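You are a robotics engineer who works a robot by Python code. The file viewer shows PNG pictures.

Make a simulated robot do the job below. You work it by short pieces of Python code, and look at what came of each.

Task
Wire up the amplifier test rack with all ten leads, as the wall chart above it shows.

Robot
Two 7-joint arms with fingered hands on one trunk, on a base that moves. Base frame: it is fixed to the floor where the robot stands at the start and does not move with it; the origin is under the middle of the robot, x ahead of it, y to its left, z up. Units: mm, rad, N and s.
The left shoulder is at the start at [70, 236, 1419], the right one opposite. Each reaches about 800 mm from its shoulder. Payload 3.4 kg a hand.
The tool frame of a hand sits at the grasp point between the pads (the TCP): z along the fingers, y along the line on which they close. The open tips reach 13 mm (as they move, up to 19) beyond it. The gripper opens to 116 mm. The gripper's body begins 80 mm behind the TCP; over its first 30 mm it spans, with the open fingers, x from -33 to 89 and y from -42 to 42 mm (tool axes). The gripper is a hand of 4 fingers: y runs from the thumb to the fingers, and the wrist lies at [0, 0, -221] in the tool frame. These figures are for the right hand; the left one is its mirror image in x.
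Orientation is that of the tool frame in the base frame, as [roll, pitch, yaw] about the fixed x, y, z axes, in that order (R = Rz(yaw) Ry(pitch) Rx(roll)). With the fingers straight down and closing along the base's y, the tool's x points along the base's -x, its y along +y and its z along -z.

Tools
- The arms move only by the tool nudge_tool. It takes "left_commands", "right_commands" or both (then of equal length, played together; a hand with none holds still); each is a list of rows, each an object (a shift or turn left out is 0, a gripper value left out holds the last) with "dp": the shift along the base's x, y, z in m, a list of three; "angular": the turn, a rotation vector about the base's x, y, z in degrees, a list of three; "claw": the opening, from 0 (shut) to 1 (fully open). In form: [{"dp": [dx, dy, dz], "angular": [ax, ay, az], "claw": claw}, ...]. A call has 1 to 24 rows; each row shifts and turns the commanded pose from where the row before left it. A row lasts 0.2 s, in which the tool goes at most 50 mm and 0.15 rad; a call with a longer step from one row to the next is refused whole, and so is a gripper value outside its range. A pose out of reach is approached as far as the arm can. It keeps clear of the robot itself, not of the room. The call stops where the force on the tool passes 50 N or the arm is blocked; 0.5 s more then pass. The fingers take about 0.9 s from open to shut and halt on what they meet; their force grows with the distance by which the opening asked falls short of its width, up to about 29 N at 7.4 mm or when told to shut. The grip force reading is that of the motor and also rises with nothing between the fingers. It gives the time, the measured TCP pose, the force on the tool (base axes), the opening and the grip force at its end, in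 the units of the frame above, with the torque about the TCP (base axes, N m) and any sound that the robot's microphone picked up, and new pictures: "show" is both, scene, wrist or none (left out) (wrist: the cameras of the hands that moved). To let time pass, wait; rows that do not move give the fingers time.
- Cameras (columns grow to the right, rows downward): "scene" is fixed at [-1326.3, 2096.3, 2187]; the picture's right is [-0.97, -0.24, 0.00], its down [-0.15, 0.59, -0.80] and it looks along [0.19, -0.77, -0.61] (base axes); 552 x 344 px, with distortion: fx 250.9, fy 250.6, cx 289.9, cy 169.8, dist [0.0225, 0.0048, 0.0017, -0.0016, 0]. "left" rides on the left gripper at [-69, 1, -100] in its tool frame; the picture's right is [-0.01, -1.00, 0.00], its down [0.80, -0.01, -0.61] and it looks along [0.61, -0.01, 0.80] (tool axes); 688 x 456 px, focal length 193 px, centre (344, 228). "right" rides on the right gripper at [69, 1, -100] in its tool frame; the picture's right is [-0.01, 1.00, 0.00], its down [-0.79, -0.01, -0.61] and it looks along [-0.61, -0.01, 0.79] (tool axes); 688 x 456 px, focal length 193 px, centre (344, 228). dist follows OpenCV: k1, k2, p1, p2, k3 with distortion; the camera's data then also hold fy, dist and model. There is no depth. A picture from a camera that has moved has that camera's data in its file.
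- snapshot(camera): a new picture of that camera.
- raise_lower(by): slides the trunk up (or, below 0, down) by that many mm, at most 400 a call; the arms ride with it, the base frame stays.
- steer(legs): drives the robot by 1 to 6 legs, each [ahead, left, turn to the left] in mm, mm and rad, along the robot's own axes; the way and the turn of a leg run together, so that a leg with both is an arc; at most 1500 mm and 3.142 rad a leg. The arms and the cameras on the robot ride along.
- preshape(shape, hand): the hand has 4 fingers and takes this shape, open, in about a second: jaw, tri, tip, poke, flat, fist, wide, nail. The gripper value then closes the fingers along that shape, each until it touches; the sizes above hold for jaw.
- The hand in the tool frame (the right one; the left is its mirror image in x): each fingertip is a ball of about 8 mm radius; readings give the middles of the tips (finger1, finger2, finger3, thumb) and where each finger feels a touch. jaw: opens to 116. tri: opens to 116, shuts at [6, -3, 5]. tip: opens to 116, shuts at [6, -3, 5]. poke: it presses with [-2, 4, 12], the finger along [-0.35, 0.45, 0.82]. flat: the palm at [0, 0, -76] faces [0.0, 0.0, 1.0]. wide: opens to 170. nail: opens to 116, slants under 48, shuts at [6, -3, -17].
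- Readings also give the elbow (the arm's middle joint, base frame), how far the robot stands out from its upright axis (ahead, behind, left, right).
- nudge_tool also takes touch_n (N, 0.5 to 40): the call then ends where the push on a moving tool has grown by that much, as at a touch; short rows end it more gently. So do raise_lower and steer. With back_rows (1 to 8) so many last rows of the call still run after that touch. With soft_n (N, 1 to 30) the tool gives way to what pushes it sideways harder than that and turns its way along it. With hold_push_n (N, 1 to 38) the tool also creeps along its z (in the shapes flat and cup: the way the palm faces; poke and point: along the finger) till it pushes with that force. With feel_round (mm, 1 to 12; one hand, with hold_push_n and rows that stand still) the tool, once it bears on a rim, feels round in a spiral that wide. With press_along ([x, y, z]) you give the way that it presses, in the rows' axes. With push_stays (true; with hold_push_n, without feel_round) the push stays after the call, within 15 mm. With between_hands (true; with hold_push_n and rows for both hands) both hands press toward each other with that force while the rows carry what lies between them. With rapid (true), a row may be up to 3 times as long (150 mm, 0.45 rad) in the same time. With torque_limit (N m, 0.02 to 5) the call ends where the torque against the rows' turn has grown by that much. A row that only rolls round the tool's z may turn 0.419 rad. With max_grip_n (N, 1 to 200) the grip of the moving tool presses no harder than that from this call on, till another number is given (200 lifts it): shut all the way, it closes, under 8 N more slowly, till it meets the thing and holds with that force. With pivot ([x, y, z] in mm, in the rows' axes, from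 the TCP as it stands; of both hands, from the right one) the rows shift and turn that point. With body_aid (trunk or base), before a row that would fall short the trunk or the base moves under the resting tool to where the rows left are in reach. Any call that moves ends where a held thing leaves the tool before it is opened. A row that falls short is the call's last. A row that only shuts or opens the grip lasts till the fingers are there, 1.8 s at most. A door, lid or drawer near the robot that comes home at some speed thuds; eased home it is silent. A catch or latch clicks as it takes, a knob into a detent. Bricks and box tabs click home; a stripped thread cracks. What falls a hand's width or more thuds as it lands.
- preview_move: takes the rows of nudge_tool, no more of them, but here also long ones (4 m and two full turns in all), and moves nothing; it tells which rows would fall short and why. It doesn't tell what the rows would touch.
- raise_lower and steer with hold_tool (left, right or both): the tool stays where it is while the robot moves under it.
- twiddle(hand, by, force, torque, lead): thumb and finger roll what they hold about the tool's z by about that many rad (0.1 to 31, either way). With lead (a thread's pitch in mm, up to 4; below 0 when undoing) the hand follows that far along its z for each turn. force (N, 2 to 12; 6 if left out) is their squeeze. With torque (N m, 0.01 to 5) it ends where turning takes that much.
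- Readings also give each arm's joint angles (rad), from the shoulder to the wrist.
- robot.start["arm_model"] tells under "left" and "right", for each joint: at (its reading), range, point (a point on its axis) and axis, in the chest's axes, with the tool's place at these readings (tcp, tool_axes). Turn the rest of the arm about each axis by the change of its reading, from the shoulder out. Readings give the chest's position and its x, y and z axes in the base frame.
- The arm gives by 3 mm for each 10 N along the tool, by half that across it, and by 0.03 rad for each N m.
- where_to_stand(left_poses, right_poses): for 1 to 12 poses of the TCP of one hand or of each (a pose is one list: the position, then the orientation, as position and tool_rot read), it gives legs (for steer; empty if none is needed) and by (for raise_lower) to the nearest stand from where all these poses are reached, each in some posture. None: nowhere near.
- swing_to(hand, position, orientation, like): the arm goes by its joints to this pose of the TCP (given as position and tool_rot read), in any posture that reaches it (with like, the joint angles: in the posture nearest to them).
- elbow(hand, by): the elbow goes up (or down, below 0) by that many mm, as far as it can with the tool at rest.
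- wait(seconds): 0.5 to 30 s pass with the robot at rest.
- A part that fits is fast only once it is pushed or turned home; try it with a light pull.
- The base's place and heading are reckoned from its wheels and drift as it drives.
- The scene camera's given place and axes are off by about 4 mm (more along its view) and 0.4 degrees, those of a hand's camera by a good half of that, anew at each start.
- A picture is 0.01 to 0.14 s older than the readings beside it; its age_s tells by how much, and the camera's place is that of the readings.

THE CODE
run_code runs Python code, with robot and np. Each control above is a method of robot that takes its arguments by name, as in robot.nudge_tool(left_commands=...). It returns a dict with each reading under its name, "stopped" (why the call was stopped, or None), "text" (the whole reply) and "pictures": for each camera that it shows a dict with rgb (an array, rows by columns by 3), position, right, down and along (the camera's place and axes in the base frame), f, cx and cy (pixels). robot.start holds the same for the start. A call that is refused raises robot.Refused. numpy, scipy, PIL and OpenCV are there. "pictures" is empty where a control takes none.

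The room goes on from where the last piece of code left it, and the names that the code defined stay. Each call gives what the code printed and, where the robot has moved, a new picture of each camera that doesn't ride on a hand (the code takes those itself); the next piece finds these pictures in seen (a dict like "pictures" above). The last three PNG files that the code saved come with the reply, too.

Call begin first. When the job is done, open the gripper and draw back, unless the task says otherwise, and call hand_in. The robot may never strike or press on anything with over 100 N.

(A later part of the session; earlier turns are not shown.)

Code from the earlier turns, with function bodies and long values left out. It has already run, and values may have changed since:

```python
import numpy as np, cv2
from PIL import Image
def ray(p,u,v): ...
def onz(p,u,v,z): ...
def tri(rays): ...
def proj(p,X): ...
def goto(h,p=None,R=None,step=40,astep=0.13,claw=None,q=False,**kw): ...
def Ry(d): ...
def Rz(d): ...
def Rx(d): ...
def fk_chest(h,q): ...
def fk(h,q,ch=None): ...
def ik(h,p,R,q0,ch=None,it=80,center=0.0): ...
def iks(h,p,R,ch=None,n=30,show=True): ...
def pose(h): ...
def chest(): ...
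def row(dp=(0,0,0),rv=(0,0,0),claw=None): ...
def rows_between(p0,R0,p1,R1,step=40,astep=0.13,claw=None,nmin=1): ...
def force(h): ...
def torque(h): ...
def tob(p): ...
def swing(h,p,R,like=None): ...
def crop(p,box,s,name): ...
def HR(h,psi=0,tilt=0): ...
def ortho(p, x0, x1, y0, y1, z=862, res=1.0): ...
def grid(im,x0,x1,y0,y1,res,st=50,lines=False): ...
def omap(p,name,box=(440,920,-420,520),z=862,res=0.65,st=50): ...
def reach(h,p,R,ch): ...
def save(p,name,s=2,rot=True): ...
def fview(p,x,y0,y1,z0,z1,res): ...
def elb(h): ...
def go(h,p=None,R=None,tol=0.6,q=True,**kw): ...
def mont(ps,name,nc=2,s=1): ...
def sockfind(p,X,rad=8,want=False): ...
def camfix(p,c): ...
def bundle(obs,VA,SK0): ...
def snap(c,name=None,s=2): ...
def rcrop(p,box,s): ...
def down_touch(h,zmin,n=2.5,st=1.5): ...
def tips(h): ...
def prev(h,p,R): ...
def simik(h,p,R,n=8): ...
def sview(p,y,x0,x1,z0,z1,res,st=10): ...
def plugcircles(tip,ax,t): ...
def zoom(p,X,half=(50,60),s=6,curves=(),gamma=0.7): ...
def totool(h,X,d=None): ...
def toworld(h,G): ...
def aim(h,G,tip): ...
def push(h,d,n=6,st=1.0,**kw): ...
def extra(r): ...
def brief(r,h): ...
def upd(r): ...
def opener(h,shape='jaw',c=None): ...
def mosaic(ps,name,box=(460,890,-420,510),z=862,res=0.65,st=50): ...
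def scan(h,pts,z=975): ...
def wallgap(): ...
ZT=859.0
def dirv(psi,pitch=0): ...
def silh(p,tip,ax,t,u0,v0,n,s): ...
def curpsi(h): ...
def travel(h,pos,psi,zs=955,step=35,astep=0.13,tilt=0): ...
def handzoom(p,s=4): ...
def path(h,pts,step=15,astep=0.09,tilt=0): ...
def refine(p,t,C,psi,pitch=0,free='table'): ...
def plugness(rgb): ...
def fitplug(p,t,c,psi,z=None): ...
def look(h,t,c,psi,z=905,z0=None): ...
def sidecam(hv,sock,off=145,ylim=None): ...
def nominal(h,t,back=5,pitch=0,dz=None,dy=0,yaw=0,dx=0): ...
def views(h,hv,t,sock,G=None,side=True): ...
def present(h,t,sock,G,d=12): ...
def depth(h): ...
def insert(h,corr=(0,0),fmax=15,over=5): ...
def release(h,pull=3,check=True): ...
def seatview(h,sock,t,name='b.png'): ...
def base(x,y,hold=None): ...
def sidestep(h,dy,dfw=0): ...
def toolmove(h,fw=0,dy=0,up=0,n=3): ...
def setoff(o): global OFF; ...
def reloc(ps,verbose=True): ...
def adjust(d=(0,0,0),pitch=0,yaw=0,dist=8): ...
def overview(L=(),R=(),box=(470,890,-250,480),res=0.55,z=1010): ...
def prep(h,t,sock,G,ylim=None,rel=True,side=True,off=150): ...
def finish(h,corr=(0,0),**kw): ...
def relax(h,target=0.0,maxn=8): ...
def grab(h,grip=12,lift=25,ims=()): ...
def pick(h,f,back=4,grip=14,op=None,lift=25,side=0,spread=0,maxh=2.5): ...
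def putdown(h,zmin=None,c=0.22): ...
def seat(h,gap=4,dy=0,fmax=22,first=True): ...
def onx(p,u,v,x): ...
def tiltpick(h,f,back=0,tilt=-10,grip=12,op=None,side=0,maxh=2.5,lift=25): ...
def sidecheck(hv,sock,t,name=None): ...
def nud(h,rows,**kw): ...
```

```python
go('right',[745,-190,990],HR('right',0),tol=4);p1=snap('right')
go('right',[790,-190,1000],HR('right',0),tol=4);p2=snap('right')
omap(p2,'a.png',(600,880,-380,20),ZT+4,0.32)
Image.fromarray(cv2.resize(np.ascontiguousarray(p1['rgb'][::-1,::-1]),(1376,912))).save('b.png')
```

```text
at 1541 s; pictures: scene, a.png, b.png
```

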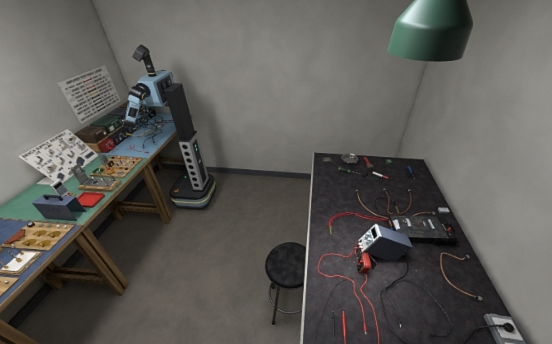

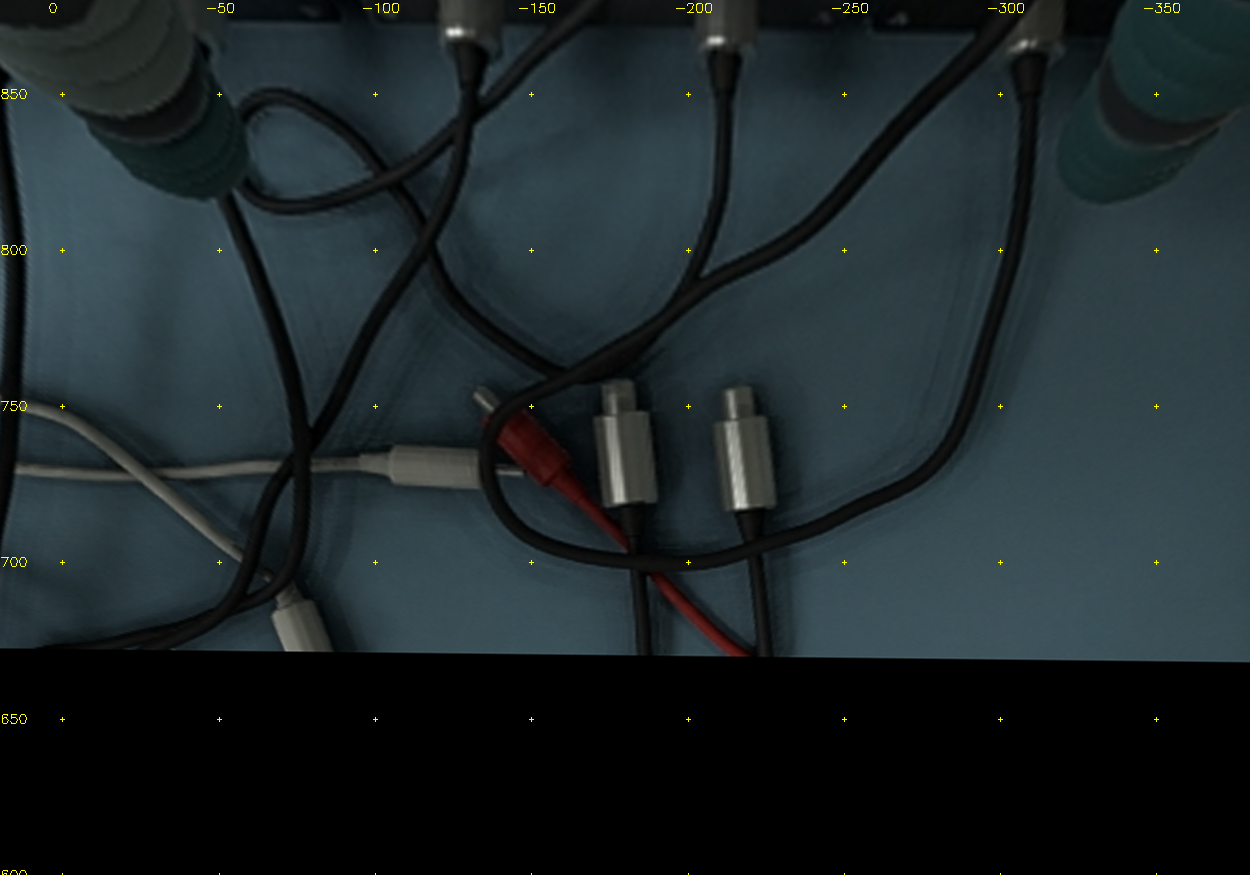

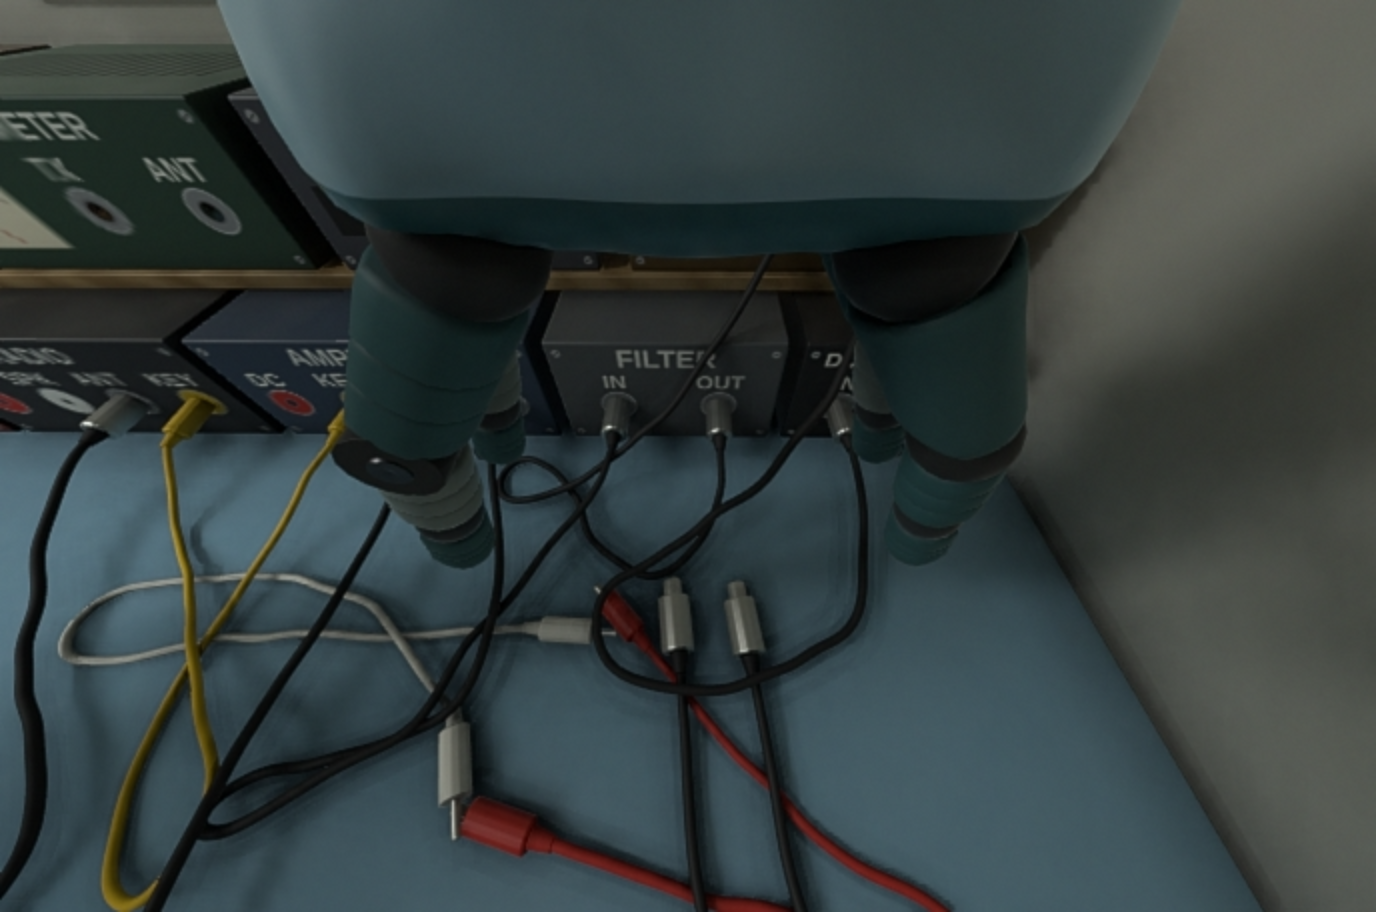

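```python
h='right'
travel(h,[720,-185,960],-90,zs=960);nud(h,[row(claw=0.5)])
go(h,[702,-190,915],HR(h,-90),tol=2)
p=snap(h);omap(p,'a.png',(650,790,-290,-110),ZT+7,0.18);print(wallgap())
```

```text
175.98648522764873
at 1549 s; pictures: scene, a.png
```

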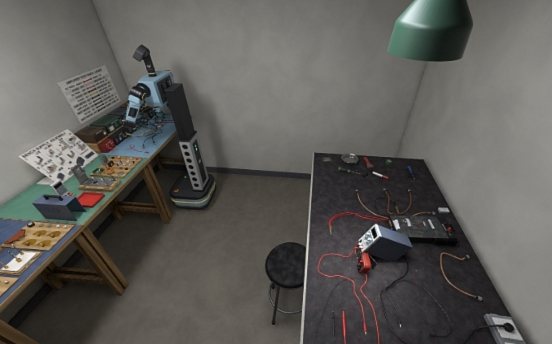

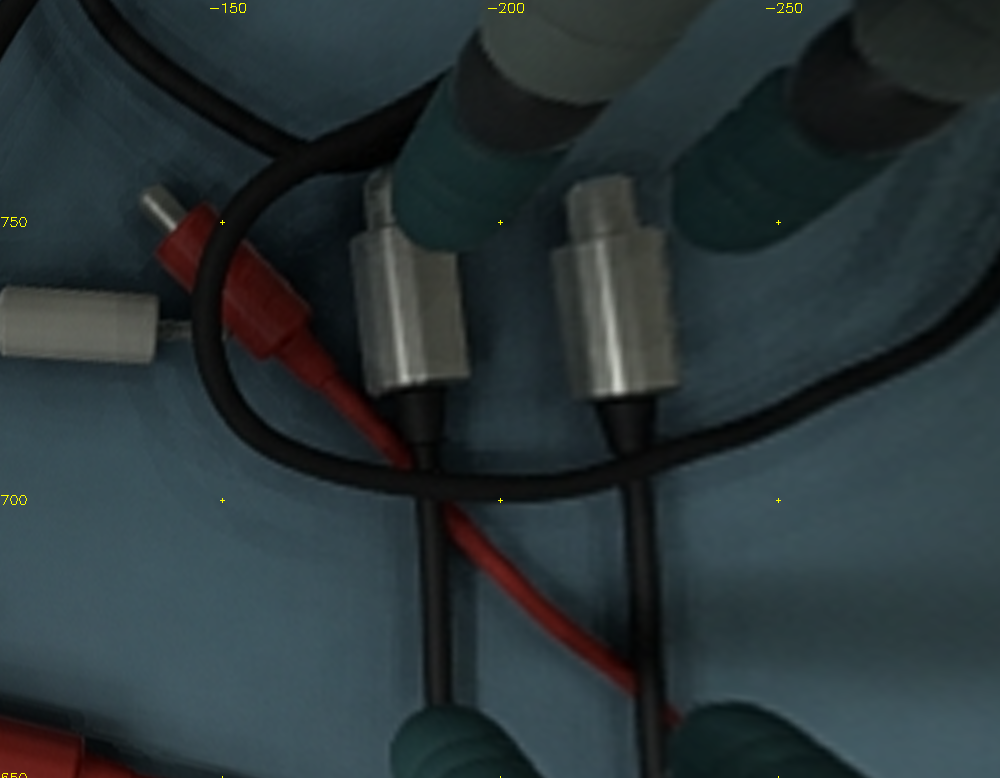

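```python
R=HR(h,-90,-8);P=np.array([702.5,-202,871.5])-R@np.array([-19,0,4.5])
nud(h,[row(claw=0.1)]);go(h,P+[0,0,18],R,tol=1,step=12)
r=goto(h,P,R,step=2.5,touch_n=2.5);p1=snap(h)
r=nud(h,[row(claw=0.0),row(),row()],max_grip_n=5);brief(r,h)
r=nud(h,[row([0,0,6])]*6);brief(r,h);p2=snap(h)
mont([cv2.resize(np.ascontiguousarray(p['rgb'][::-1,::-1]),(688,456)) for p in (p1,p2)],'a.png',2)
```

```text
right t 1553.7  p [ 701.1 -181.9  880.4] z [ 0.    0.14 -0.99] y [1. 0. 0.] F [-0.9 -0.4  2. ] w 12.5 g 0.1
right t 1555.0  p [ 700.4 -183.7  881.4] z [-0.    0.14 -0.99] y [ 1.    0.01 -0.  ] F [-0.4  0.6  4.8] w 0.1 g 5.3
right t 1556.8  p [ 701.  -183.5  914.4] z [-0.    0.15 -0.99] y [1.   0.01 0.  ] F [ 1.2 -0.3  0.1] w 0.1 g 5.1
at 1557 s; pictures: scene, a.png
```

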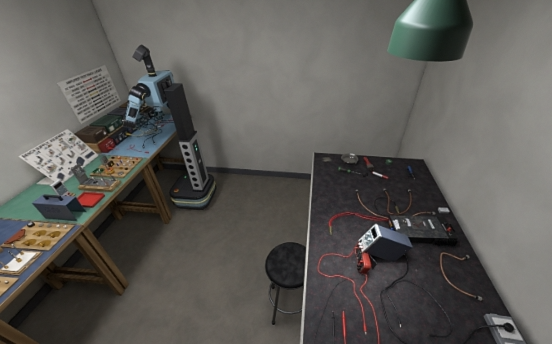

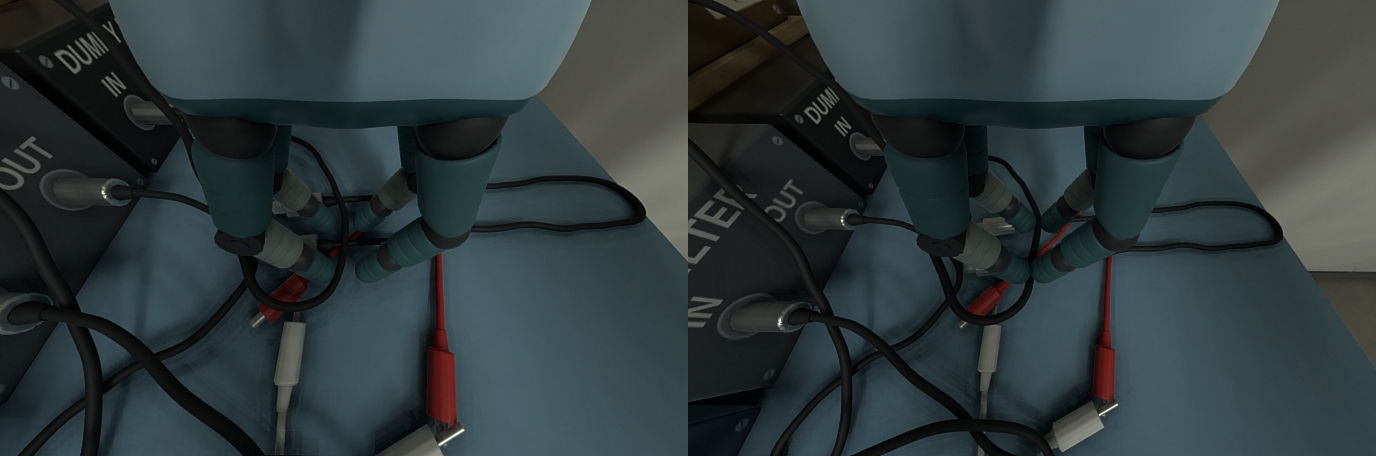

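```python
r=nud(h,[row([-2,-3,6])]*3)
p0,R0=pose(h);r=goto(h,[688,-305,925],HR(h,-80,0),step=10,touch_n=3);print(wallgap(),elb(h).round())
p1=snap(h)
mont([cv2.resize(np.ascontiguousarray(p['rgb'][::-1,::-1]),(1032,684)) for p in (p1,)],'a.png',1)
```

```text
right t 1563.2  p [ 687.5 -304.4  924.7] z [ 0. -0. -1.] y [0.99 0.16 0.  ] F [-0.9  0.7  0.2] w 0.1 g 5.5
60.60801412243143 [ 429. -137. 1144.]
at 1563 s; pictures: scene, a.png
```

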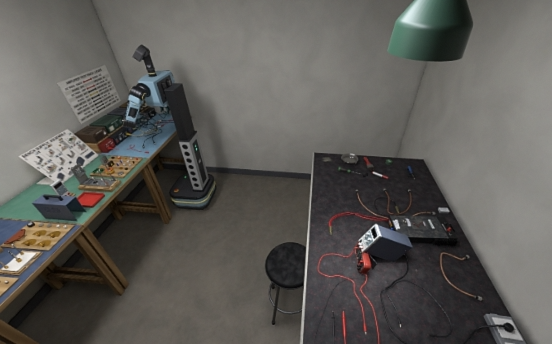

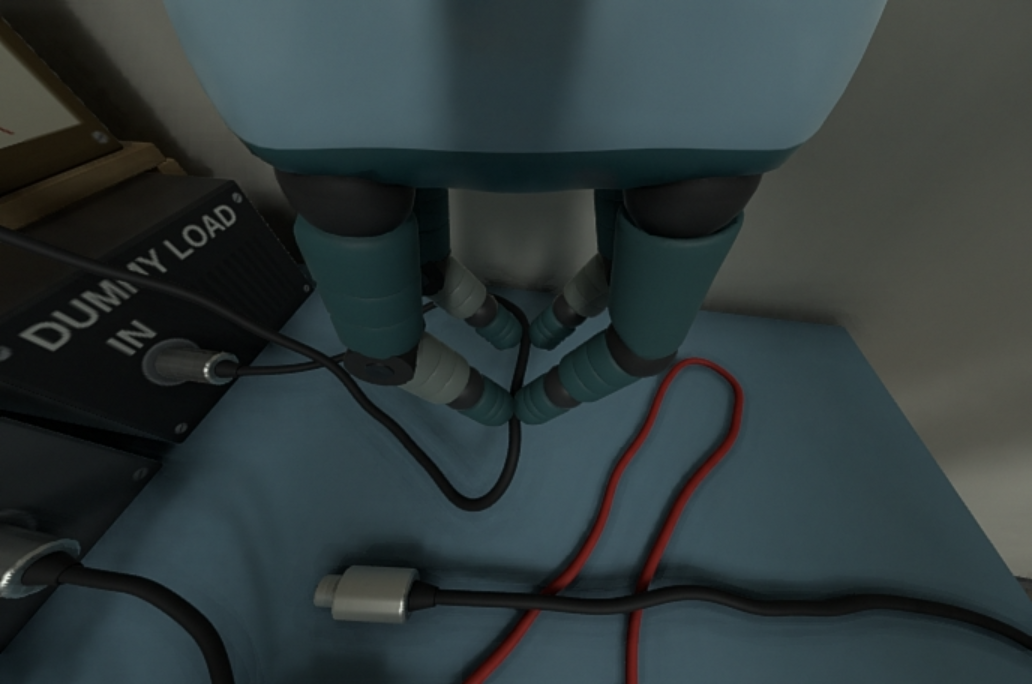

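```python
r=goto(h,[700,-340,905],HR(h,-75,0),step=8,touch_n=3);print(wallgap())
r=goto(h,[700,-338,880],HR(h,-75,0),step=8,touch_n=3)
nud(h,[row(claw=0.15),row(claw=0.25),row()]);nud(h,[row([0,1,10])]*3+[row([0,8,15])]*3)
travel(h,[730,-230,960],0,zs=955)
f=look('right','coax',(733,-219),0)
Image.fromarray(np.hstack([f['im'],cv2.resize(np.ascontiguousarray(f['p']['rgb'][::-1,::-1]),(664,440))])).save('a.png')
omap(f['p'],'b.png',(650,820,-330,-100),ZT+7,0.22)
```

```text
right t 1565.3  p [ 698.5 -340.8  905.6] z [-0.  0. -1.] y [ 0.97  0.26 -0.  ] F [ 0.8 -0.1 -0.5] w 0.1 g 5.1
23.46624781922901
right t 1566.8  p [ 702.  -338.7  880.6] z [-0.  0. -1.] y [ 0.97  0.26 -0.  ] F [-0.6  0.1 -0.3] w 0.1 g 5.3
  coarse [ 735.82 -217.04  867.4 ] 6.7
plug [ 733.23 -217.32  867.4 ] 6.5 score 0.51
at 1575 s; pictures: scene, a.png, b.png
```

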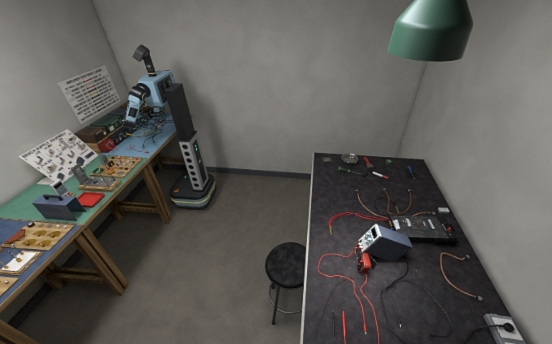

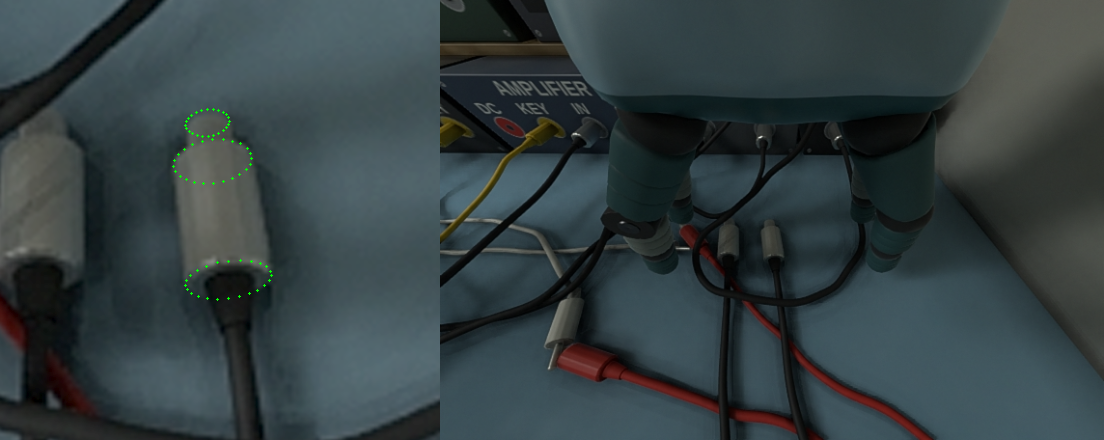

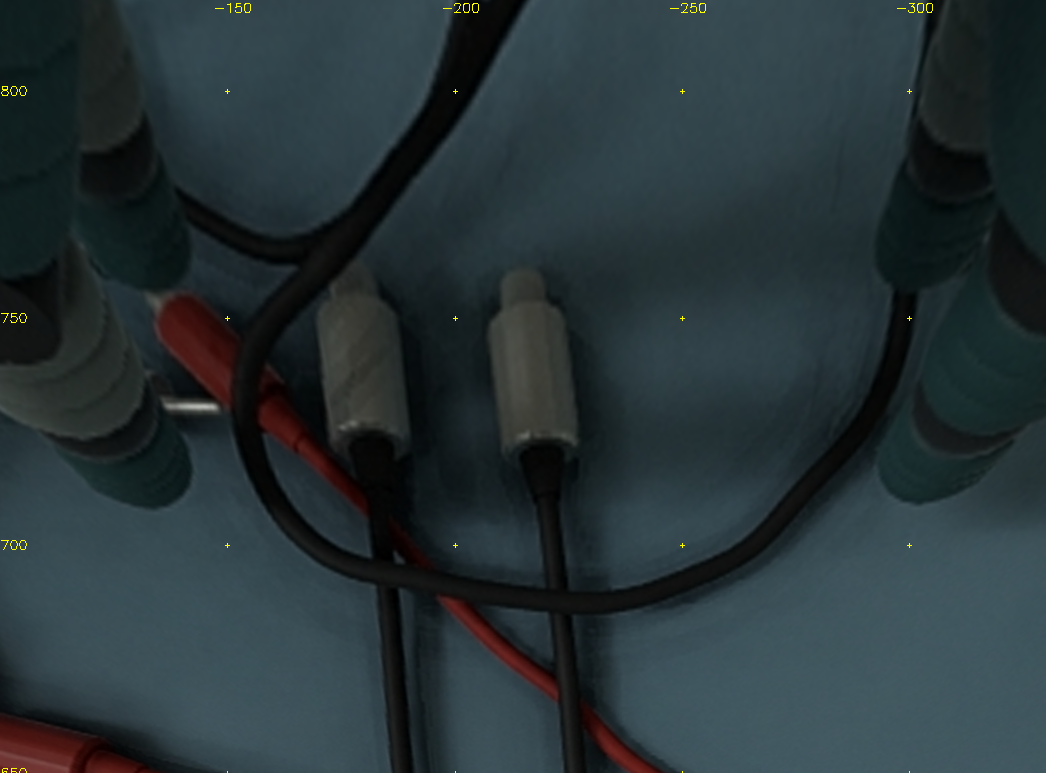

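```python
upd(robot.preshape(shape='nail',hand=h))
go(h,[650,-190,915],HR(h,3),tol=2,step=20);print(wallgap(),elb(h).round())
p=snap(h);omap(p,'a.png',(570,760,-290,-80),ZT+4,0.22)
```

```text
146.2566175711861 [ 347. -181. 1170.]
at 1578 s; pictures: scene, a.png
```

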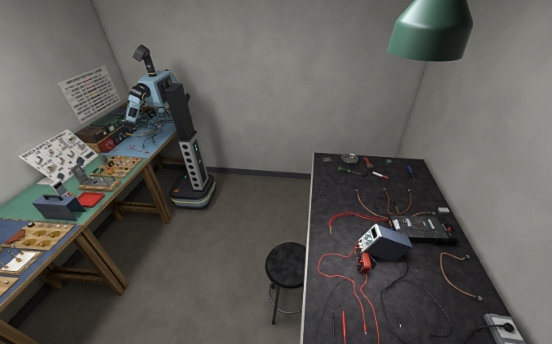

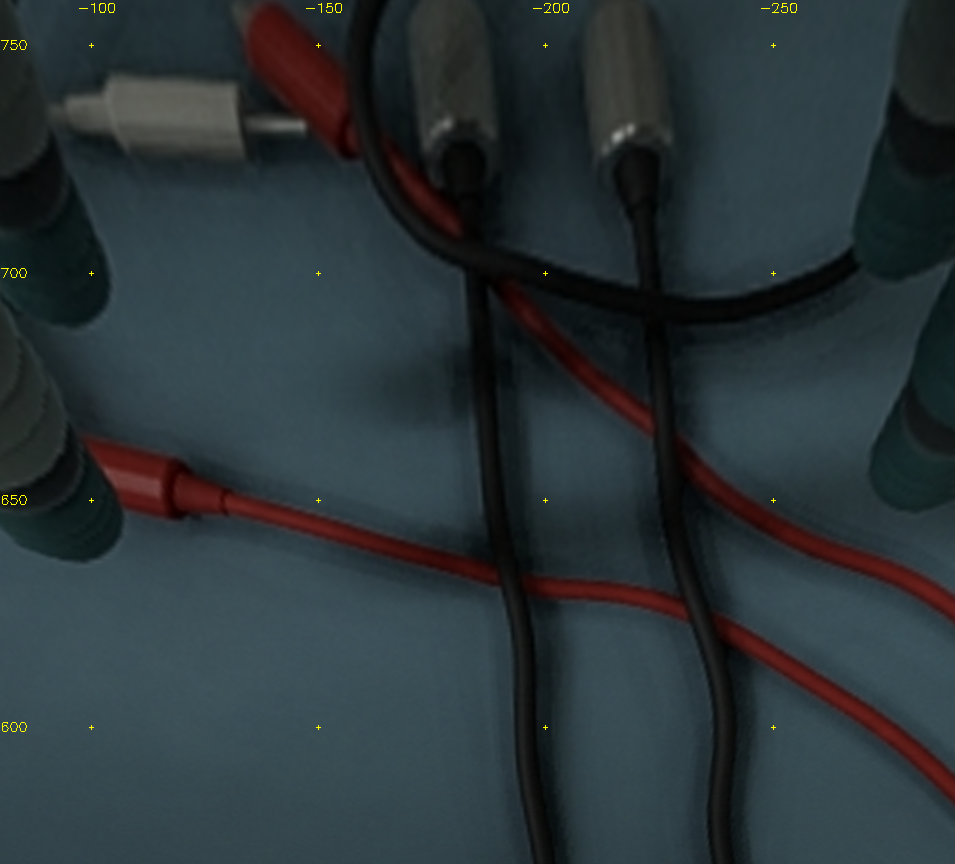

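```python
nud(h,[row(claw=0.12)])
go(h,[633,-191.5,872],HR(h,6),tol=1,step=15)
r=nud(h,[row([0,0,-2.5])]*10,touch_n=2.5);r=nud(h,[row()]*3,hold_push_n=3);brief(r,h);p1=snap(h)
r=nud(h,[row(claw=0.0)]+[row()]*2,max_grip_n=7,hold_push_n=3);brief(r,h)
r=nud(h,[row([0,0,6])]*6);brief(r,h);p2=snap(h)
mont([cv2.resize(np.ascontiguousarray(p['rgb'][::-1,::-1]),(688,456)) for p in (p1,p2)],'a.png',2)
```

```text
right t 1586.2  p [ 634.6 -191.5  850.8] z [ 0.   -0.01 -1.  ] y [-0.11  0.99 -0.01] F [-1.4 -1.3  4.4] w 14.2 g 0.1
right t 1587.5  p [ 634.  -192.8  851.8] z [ 0. -0. -1.] y [-0.11  0.99 -0.  ] F [-0.4 -0.7  4.8] w 0.0 g 7.2
right t 1589.1  p [ 633.1 -192.3  886. ] z [ 0. -0. -1.] y [-0.11  0.99 -0.  ] F [-0.2  0.   0.2] w 0.0 g 7.2
at 1589 s; pictures: scene, a.png
```

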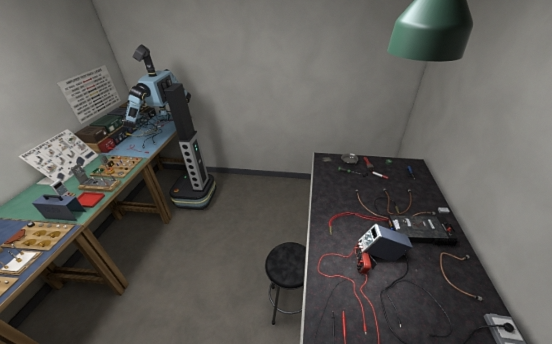

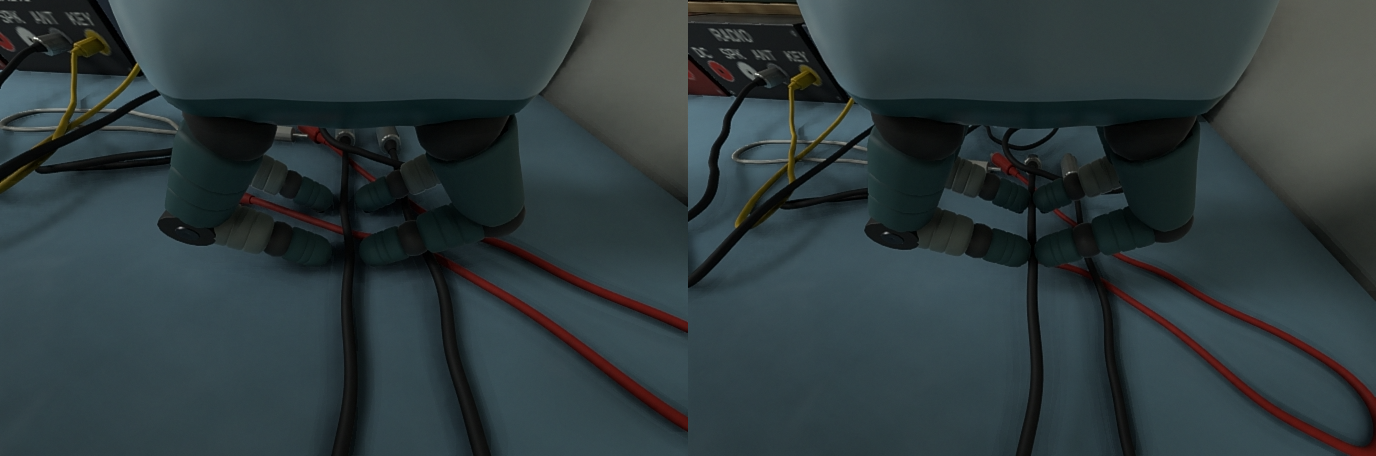

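```python
r=goto(h,[650,-190,975],HR(h,6),step=8);p1=snap(h)
go('left',[690,60,1000],HR('left',-90,35),tol=5);p2=snap('left')
mont([cv2.resize(np.ascontiguousarray(p['rgb'][::-1,::-1]),(688,456)) for p in (p1,p2)],'a.png',2)
Image.fromarray(sview(p2,-188,600,800,850,1020,0.25)).save('b.png')
```

```text
right t 1593.3  p [ 651.2 -189.6  974.3] z [-0.   -0.01 -1.  ] y [-0.1   0.99 -0.01] F [-0.6  0.5 -0.7] w 0.0 g 6.4
at 1597 s; pictures: scene, a.png, b.png
```

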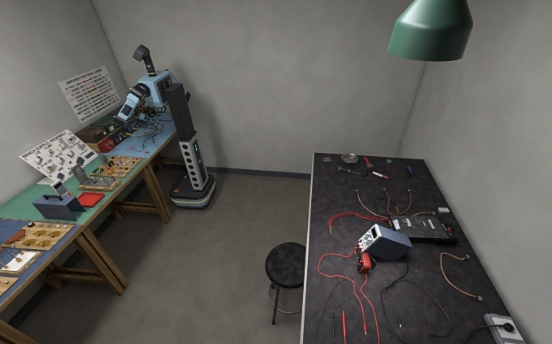

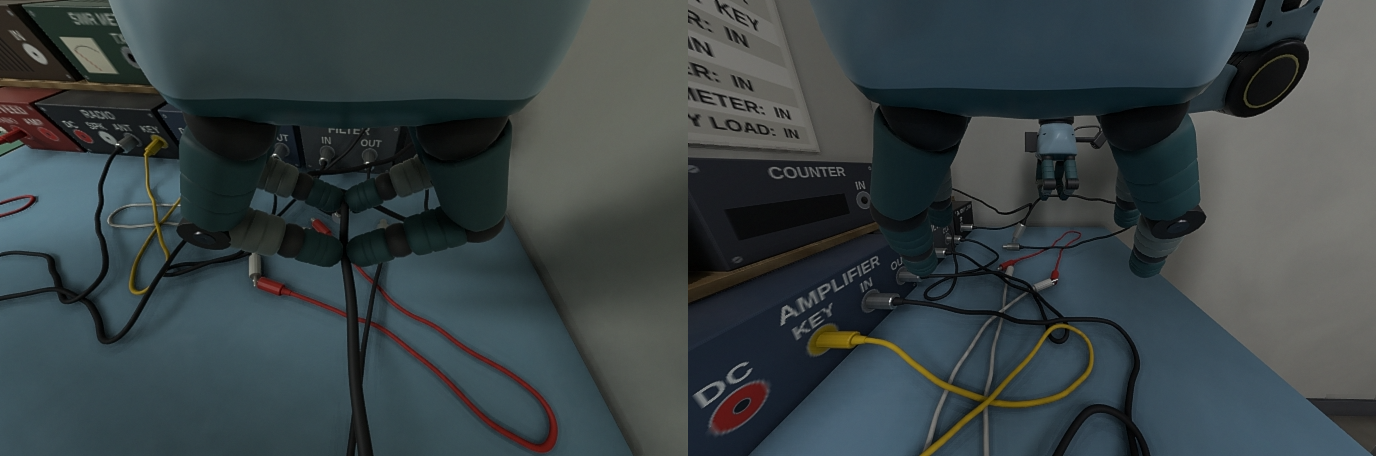

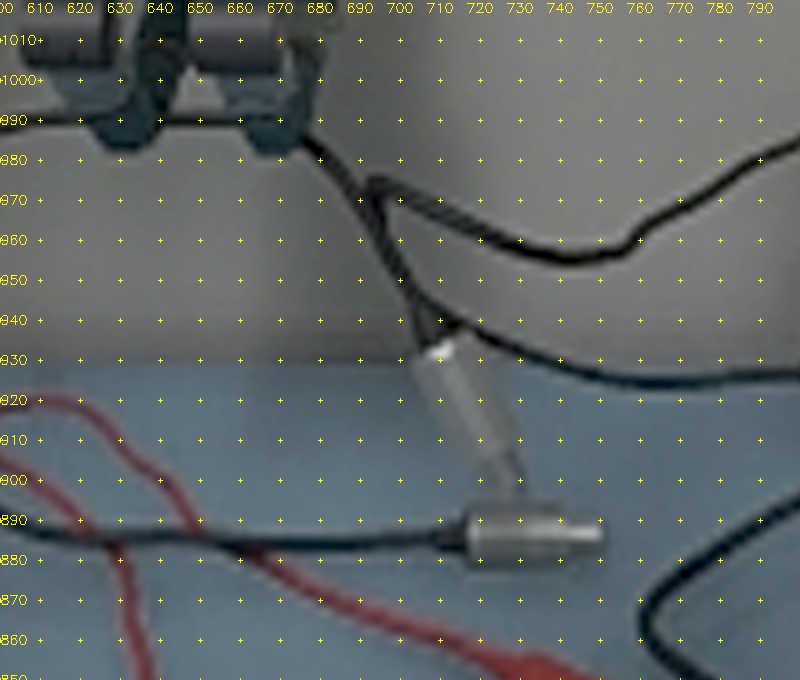

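```python
go('left',[690,130,1010],HR('left',-90,35),tol=5)
base(300,150,hold='both')
r=goto(h,[570,-175,985],HR(h,20),step=8);p1=snap(h);p2=snap('left');print(wallgap(),elb(h).round())
mont([cv2.resize(np.ascontiguousarray(p['rgb'][::-1,::-1]),(688,456)) for p in (p1,p2)],'a.png',2)
Image.fromarray(sview(p2,-165,520,800,850,1020,0.28)).save('b.png')
```

```text
base [301.6 153.9   0. ] None L [ 690.  129. 1010.] R [ 651. -191.  975.]
right t 1603.5  p [ 570.9 -174.9  984. ] z [ 0. -0. -1.] y [-0.34  0.94 -0.  ] F [-0.2 -0.5 -0.4] w 0.0 g 7.0
149.83829219950547 [ 267. -197. 1192.]
at 1604 s; pictures: scene, a.png, b.png
```

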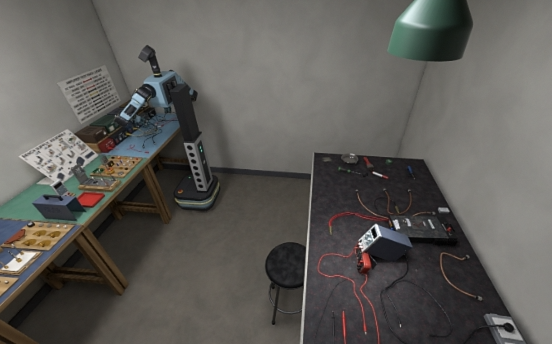

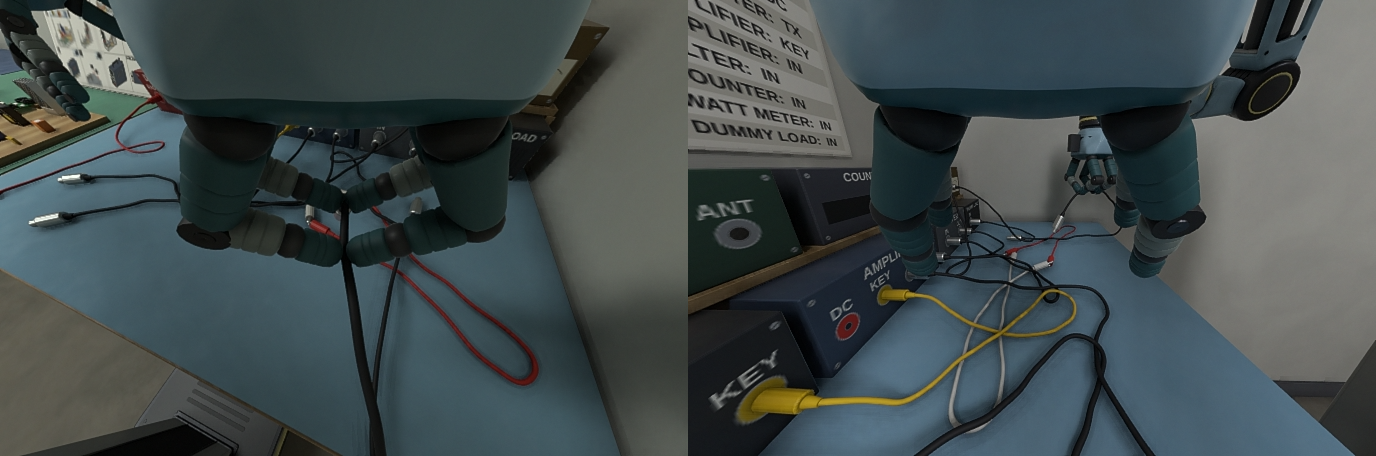

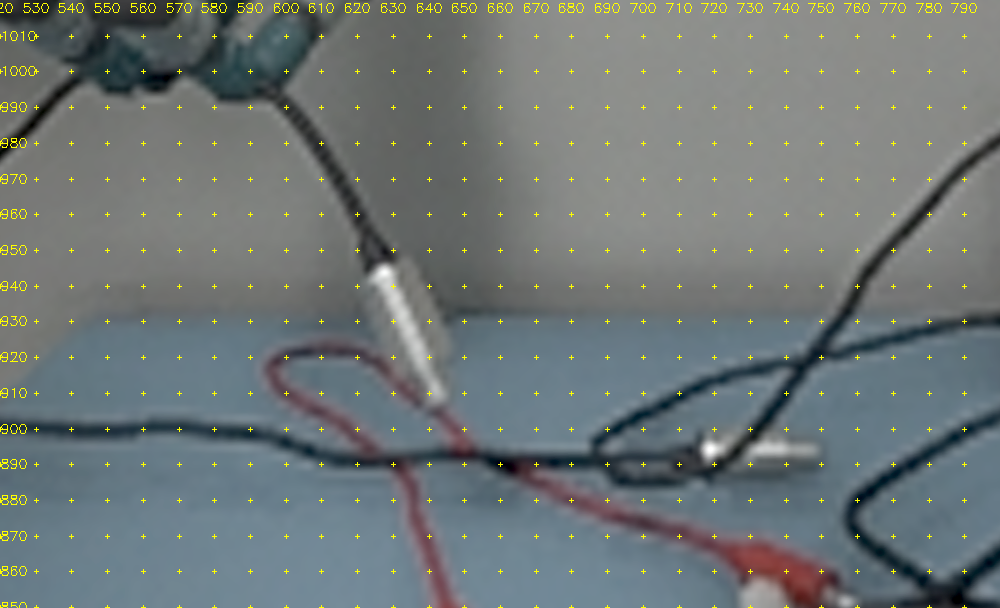

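```python
go('left',[690,220,1020],HR('left',-60,20),tol=5)
path(h,[(560,-119,975,55),(560,-119,938,55),(548,-136,905,55),(538,-150,875,55),(534,-156,858,55)],step=8,astep=0.08);print(wallgap(),elb(h).round())
nud(h,[row(claw=0.1),row(claw=0.2),row()]);nud(h,[row([0,0,8])]*3+[row([0,0,15])]*2)
f=look(h,'coax',(591,-75),55);print(wallgap(),elb(h).round())
Image.fromarray(np.hstack([f['im'],cv2.resize(np.ascontiguousarray(f['p']['rgb'][::-1,::-1]),(664,440))])).save('a.png')
```

```text
right t 1613.6  p [ 533.8 -155.7  859.1] z [-0. -0. -1.] y [-0.82  0.57  0.  ] F [-0.4  1.1 -0.4] w 0.0 g 7.3
118.20799076839967 [ 267. -224. 1209.]
  coarse [595.28 -69.3  867.4 ] 77.2
plug [594.03 -73.44 867.4 ] 76.1 score 0.45
139.58963836739224 [ 306. -206. 1183.]
at 1621 s; pictures: scene, a.png
```

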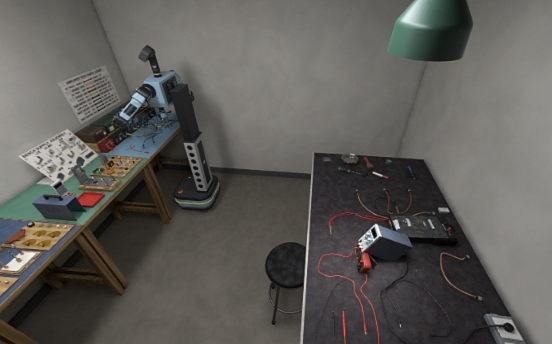

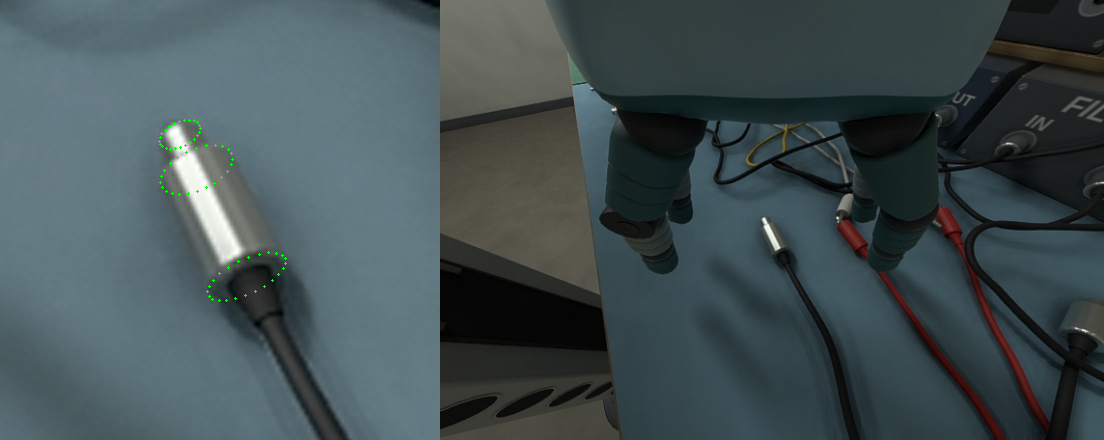

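```python
travel('right',[640,-230,970],0,zs=960)
base(262,165,hold='both')
upd(robot.preshape(shape='nail',hand='left'))
travel('left',[600,400,980],90,zs=980)
print(prev('left',[532,423,905],HR('left',178)))
```

```text
base [262.8 167.    0. ] None L [ 690.  220. 1019.] R [ 642. -232.  970.]
every row is in reach
True
at 1633 s; pictures: scene
```

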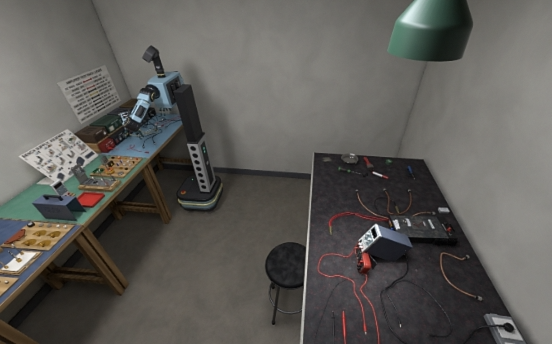

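```python
h='left'
f=look(h,'dc',(520,421),178)
Image.fromarray(np.hstack([f['im'],cv2.resize(np.ascontiguousarray(f['p']['rgb'][::-1,::-1]),(664,440))])).save('a.png')
```

```text
coarse [525.11 420.73 865.1 ] 181.2
plug [527.67 419.47 865.1 ] 178.2 score 0.57
at 1638 s; pictures: scene, a.png
```

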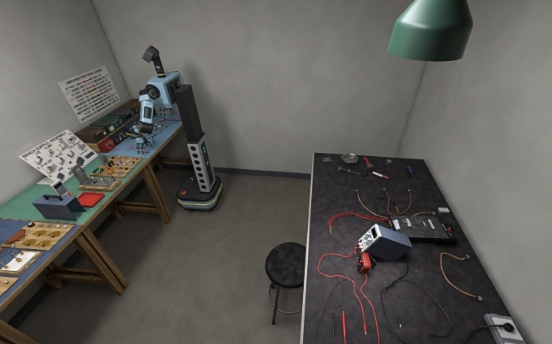

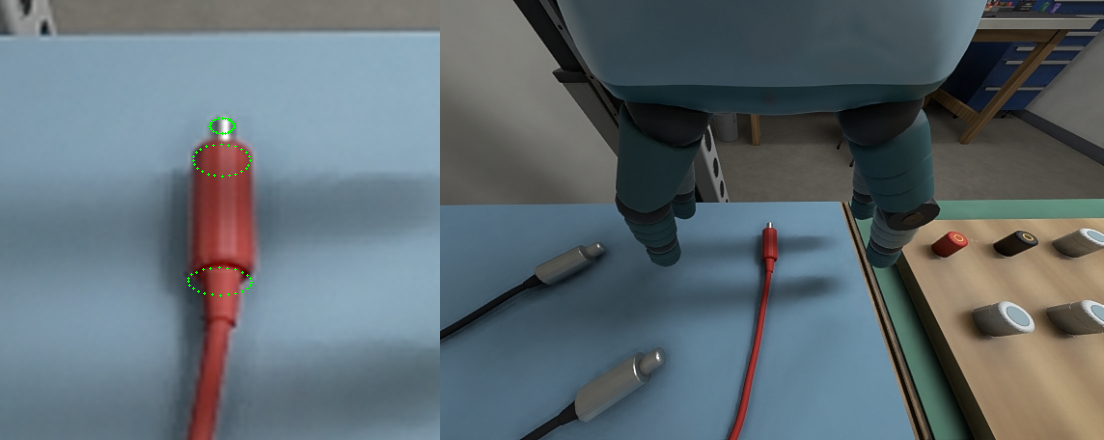

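```python
ok=pick('left',f,back=3,grip=12);print(ok)
```

```text
first touch z 850.7 now 850.6 mat 851.2 [None, None, [19.2, -16.7, -7.8], [-18.3, -15.8, -7.7]]
left t 1648.7  p [549.3 418.5 876.5] z [ 0.  0. -1.] y [0.03 1.   0.  ] F [ 0.5 -0.2  0.1] w 1.3 g 11.8
   tips [[-19.2, 7.3, -18.3], [18.7, 11.6, -17.6], [19.5, -11.4, -18.3], [-19.1, -6.4, -18.1]] touch [None, [17.7, 5.8, -18.1], [19.6, -5.8, -17.4], None]
True
at 1649 s; pictures: scene, a.png
```

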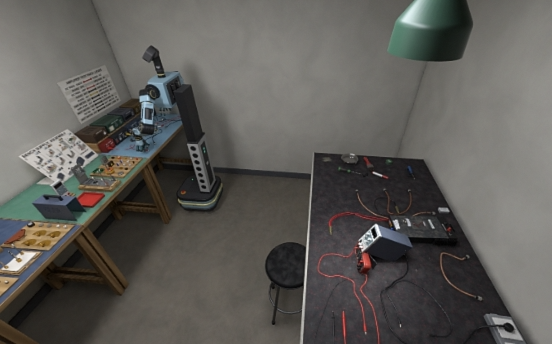

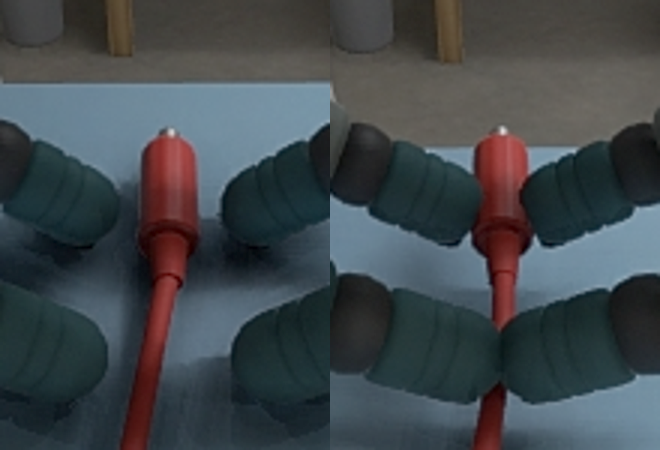

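```python
path('left',[(570,415,925,170),(630,385,940,90),(700,335,935,0)],step=20)
base(350,165,hold='both')
path('left',[(785,302,902,0)],step=18);tips('left')
prep('left','dc','radio_dc',nominal('left','dc',back=4))
```

```text
left t 1656.8  p [699.  333.9 932. ] z [-0.01  0.01 -1.  ] y [ 0.   -1.   -0.01] F [ 0.  -0.6 -0.8] w 0.1 g 11.8
base [350.4 164.8   0. ] None L [700. 333. 933.] R [ 642. -231.  972.]
left t 1662.2  p [785.3 302.9 900.3] z [-0.  0. -1.] y [-0. -1. -0.] F [ 0.1 -0.2  0.3] w 0.1 g 12.4
   tips [[-19.2, 7.3, -18.3], [18.9, 10.1, -19.4], [19.0, -8.3, -18.8], [-19.1, -6.4, -18.1]] touch [None, [16.1, 6.6, -11.7], [16.9, -4.9, -11.1], None]
right t 1671.3  p [791.5 152.5 927.6] z [ 0.09  0.63 -0.77] y [-0.99  0.14 -0.  ] F [-0.4  0.1  0. ] w 114.7 g 0.1
   q [0.201, 0.206, -0.527, 1.381, 0.909, -1.105, -2.726] elbow [ 499. -117. 1160.]
reloc 5 ['radio_dc', 'amp_dc', 'amp_dc', 'amp_dc', 'swr_tx'] off [-2.4 -4.4 -7.6] rms px 0.92
left t 1674.6  p [819.3 302.7 882.7] z [-0.  0. -1.] y [ 0. -1. -0.] F [ 0.6  0.1 -0.1] w 0.1 g 12.0
tip-socket [-11.9  -0.1   1. ] axis [1. 0. 0.]
at 1675 s; pictures: scene, a.png
```

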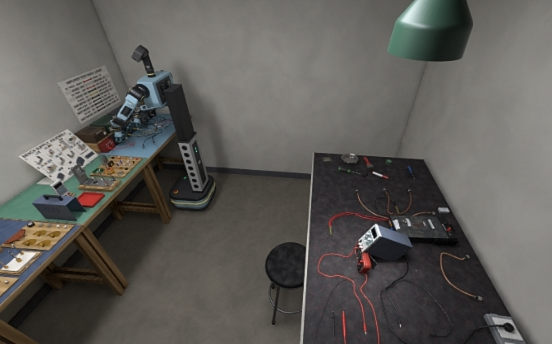

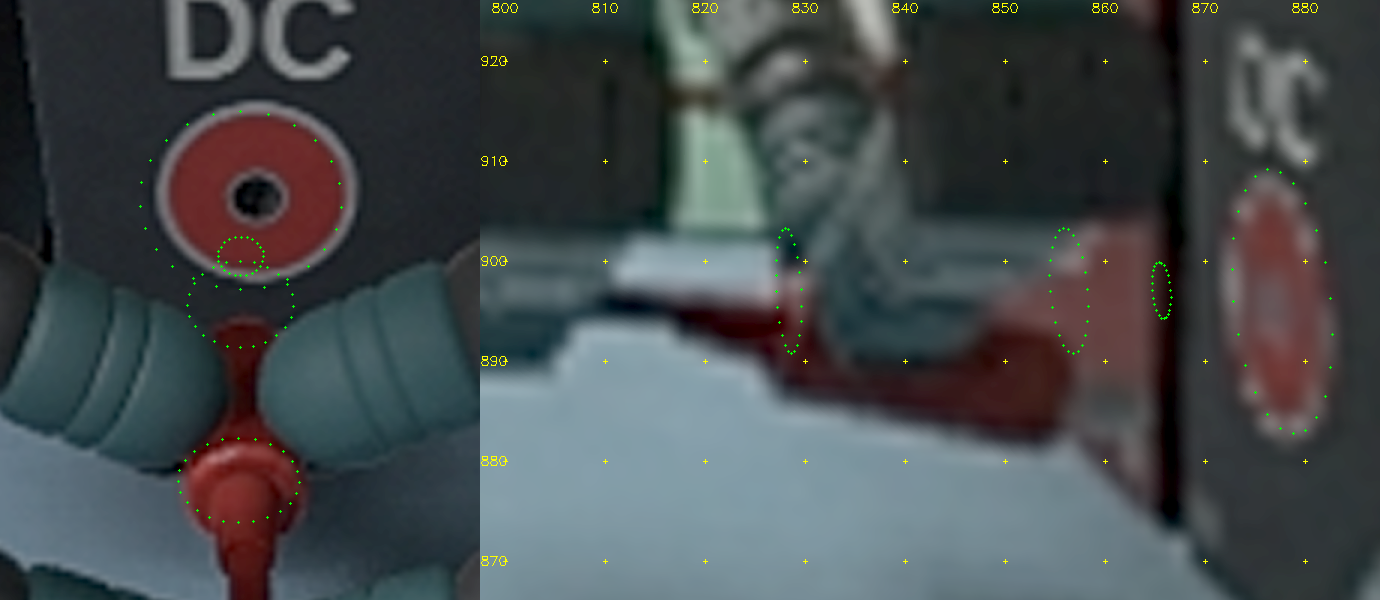

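```python
path('left',[(790,303,880,0)],step=10)
putdown('left',zmin=857,c=0.2)
nud('left',[row(claw=0.6)]);go('left',[795,303,905],HR('left',0),tol=2)
p=snap('left');f=fitplug(p,'dc',(813,303),0,None);f['p']=p;print(f['c'],f['psi'],f['score'])
Image.fromarray(np.hstack([f['im'],cv2.resize(np.ascontiguousarray(f['p']['rgb'][::-1,::-1]),(664,440))])).save('a.png')
```

```text
left t 1675.7  p [789.8 304.  878.4] z [ 0.  0. -1.] y [ 0. -1. -0.] F [-0.  -0.2  0.4] w 0.1 g 12.7
   put down at [789.6 303.8 858.8]
  coarse [813.59 307.32 865.1 ] -50.1
[811.54 307.99 865.1 ] -49.130877619858126 0.5693628266453743
at 1683 s; pictures: scene, a.png
```

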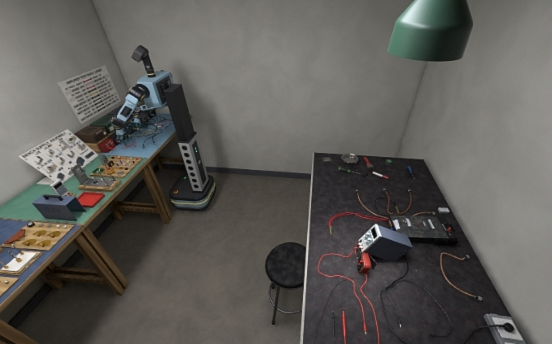

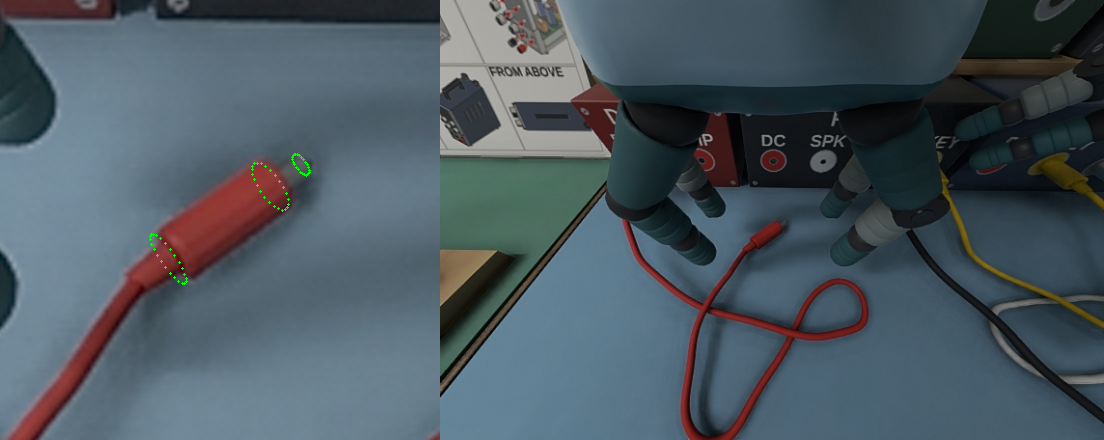

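```python
f['c']=np.array([812.3,307.2,865.1]);f['psi']=-39
nud('left',[row(claw=0.17)]);go('left',[793,318,900],HR('left',-39),tol=2,step=12)
ok=pick('left',f,back=3,grip=9,side=-0.5);print(ok)
```

```text
first touch z 851.7 now 851.2 mat 851.2 [[-19.5, 16.1, -9.0], [16.7, 15.1, -7.7], [16.4, -15.0, -7.9], [-19.8, -14.5, -8.5]]
left t 1695.0  p [796.7 321.9 874.2] z [ 0. -0. -1.] y [-0.62 -0.78 -0.  ] F [-0.9 -0.9 -1.2] w 3.0 g 8.8
   tips [[-19.3, 10.3, -18.4], [19.2, 10.8, -17.9], [18.6, -12.8, -18.4], [-18.8, -6.8, -17.1]] touch [None, [17.7, 6.0, -18.0], [19.0, -5.4, -18.1], None]
True
at 1695 s; pictures: scene, a.png
```

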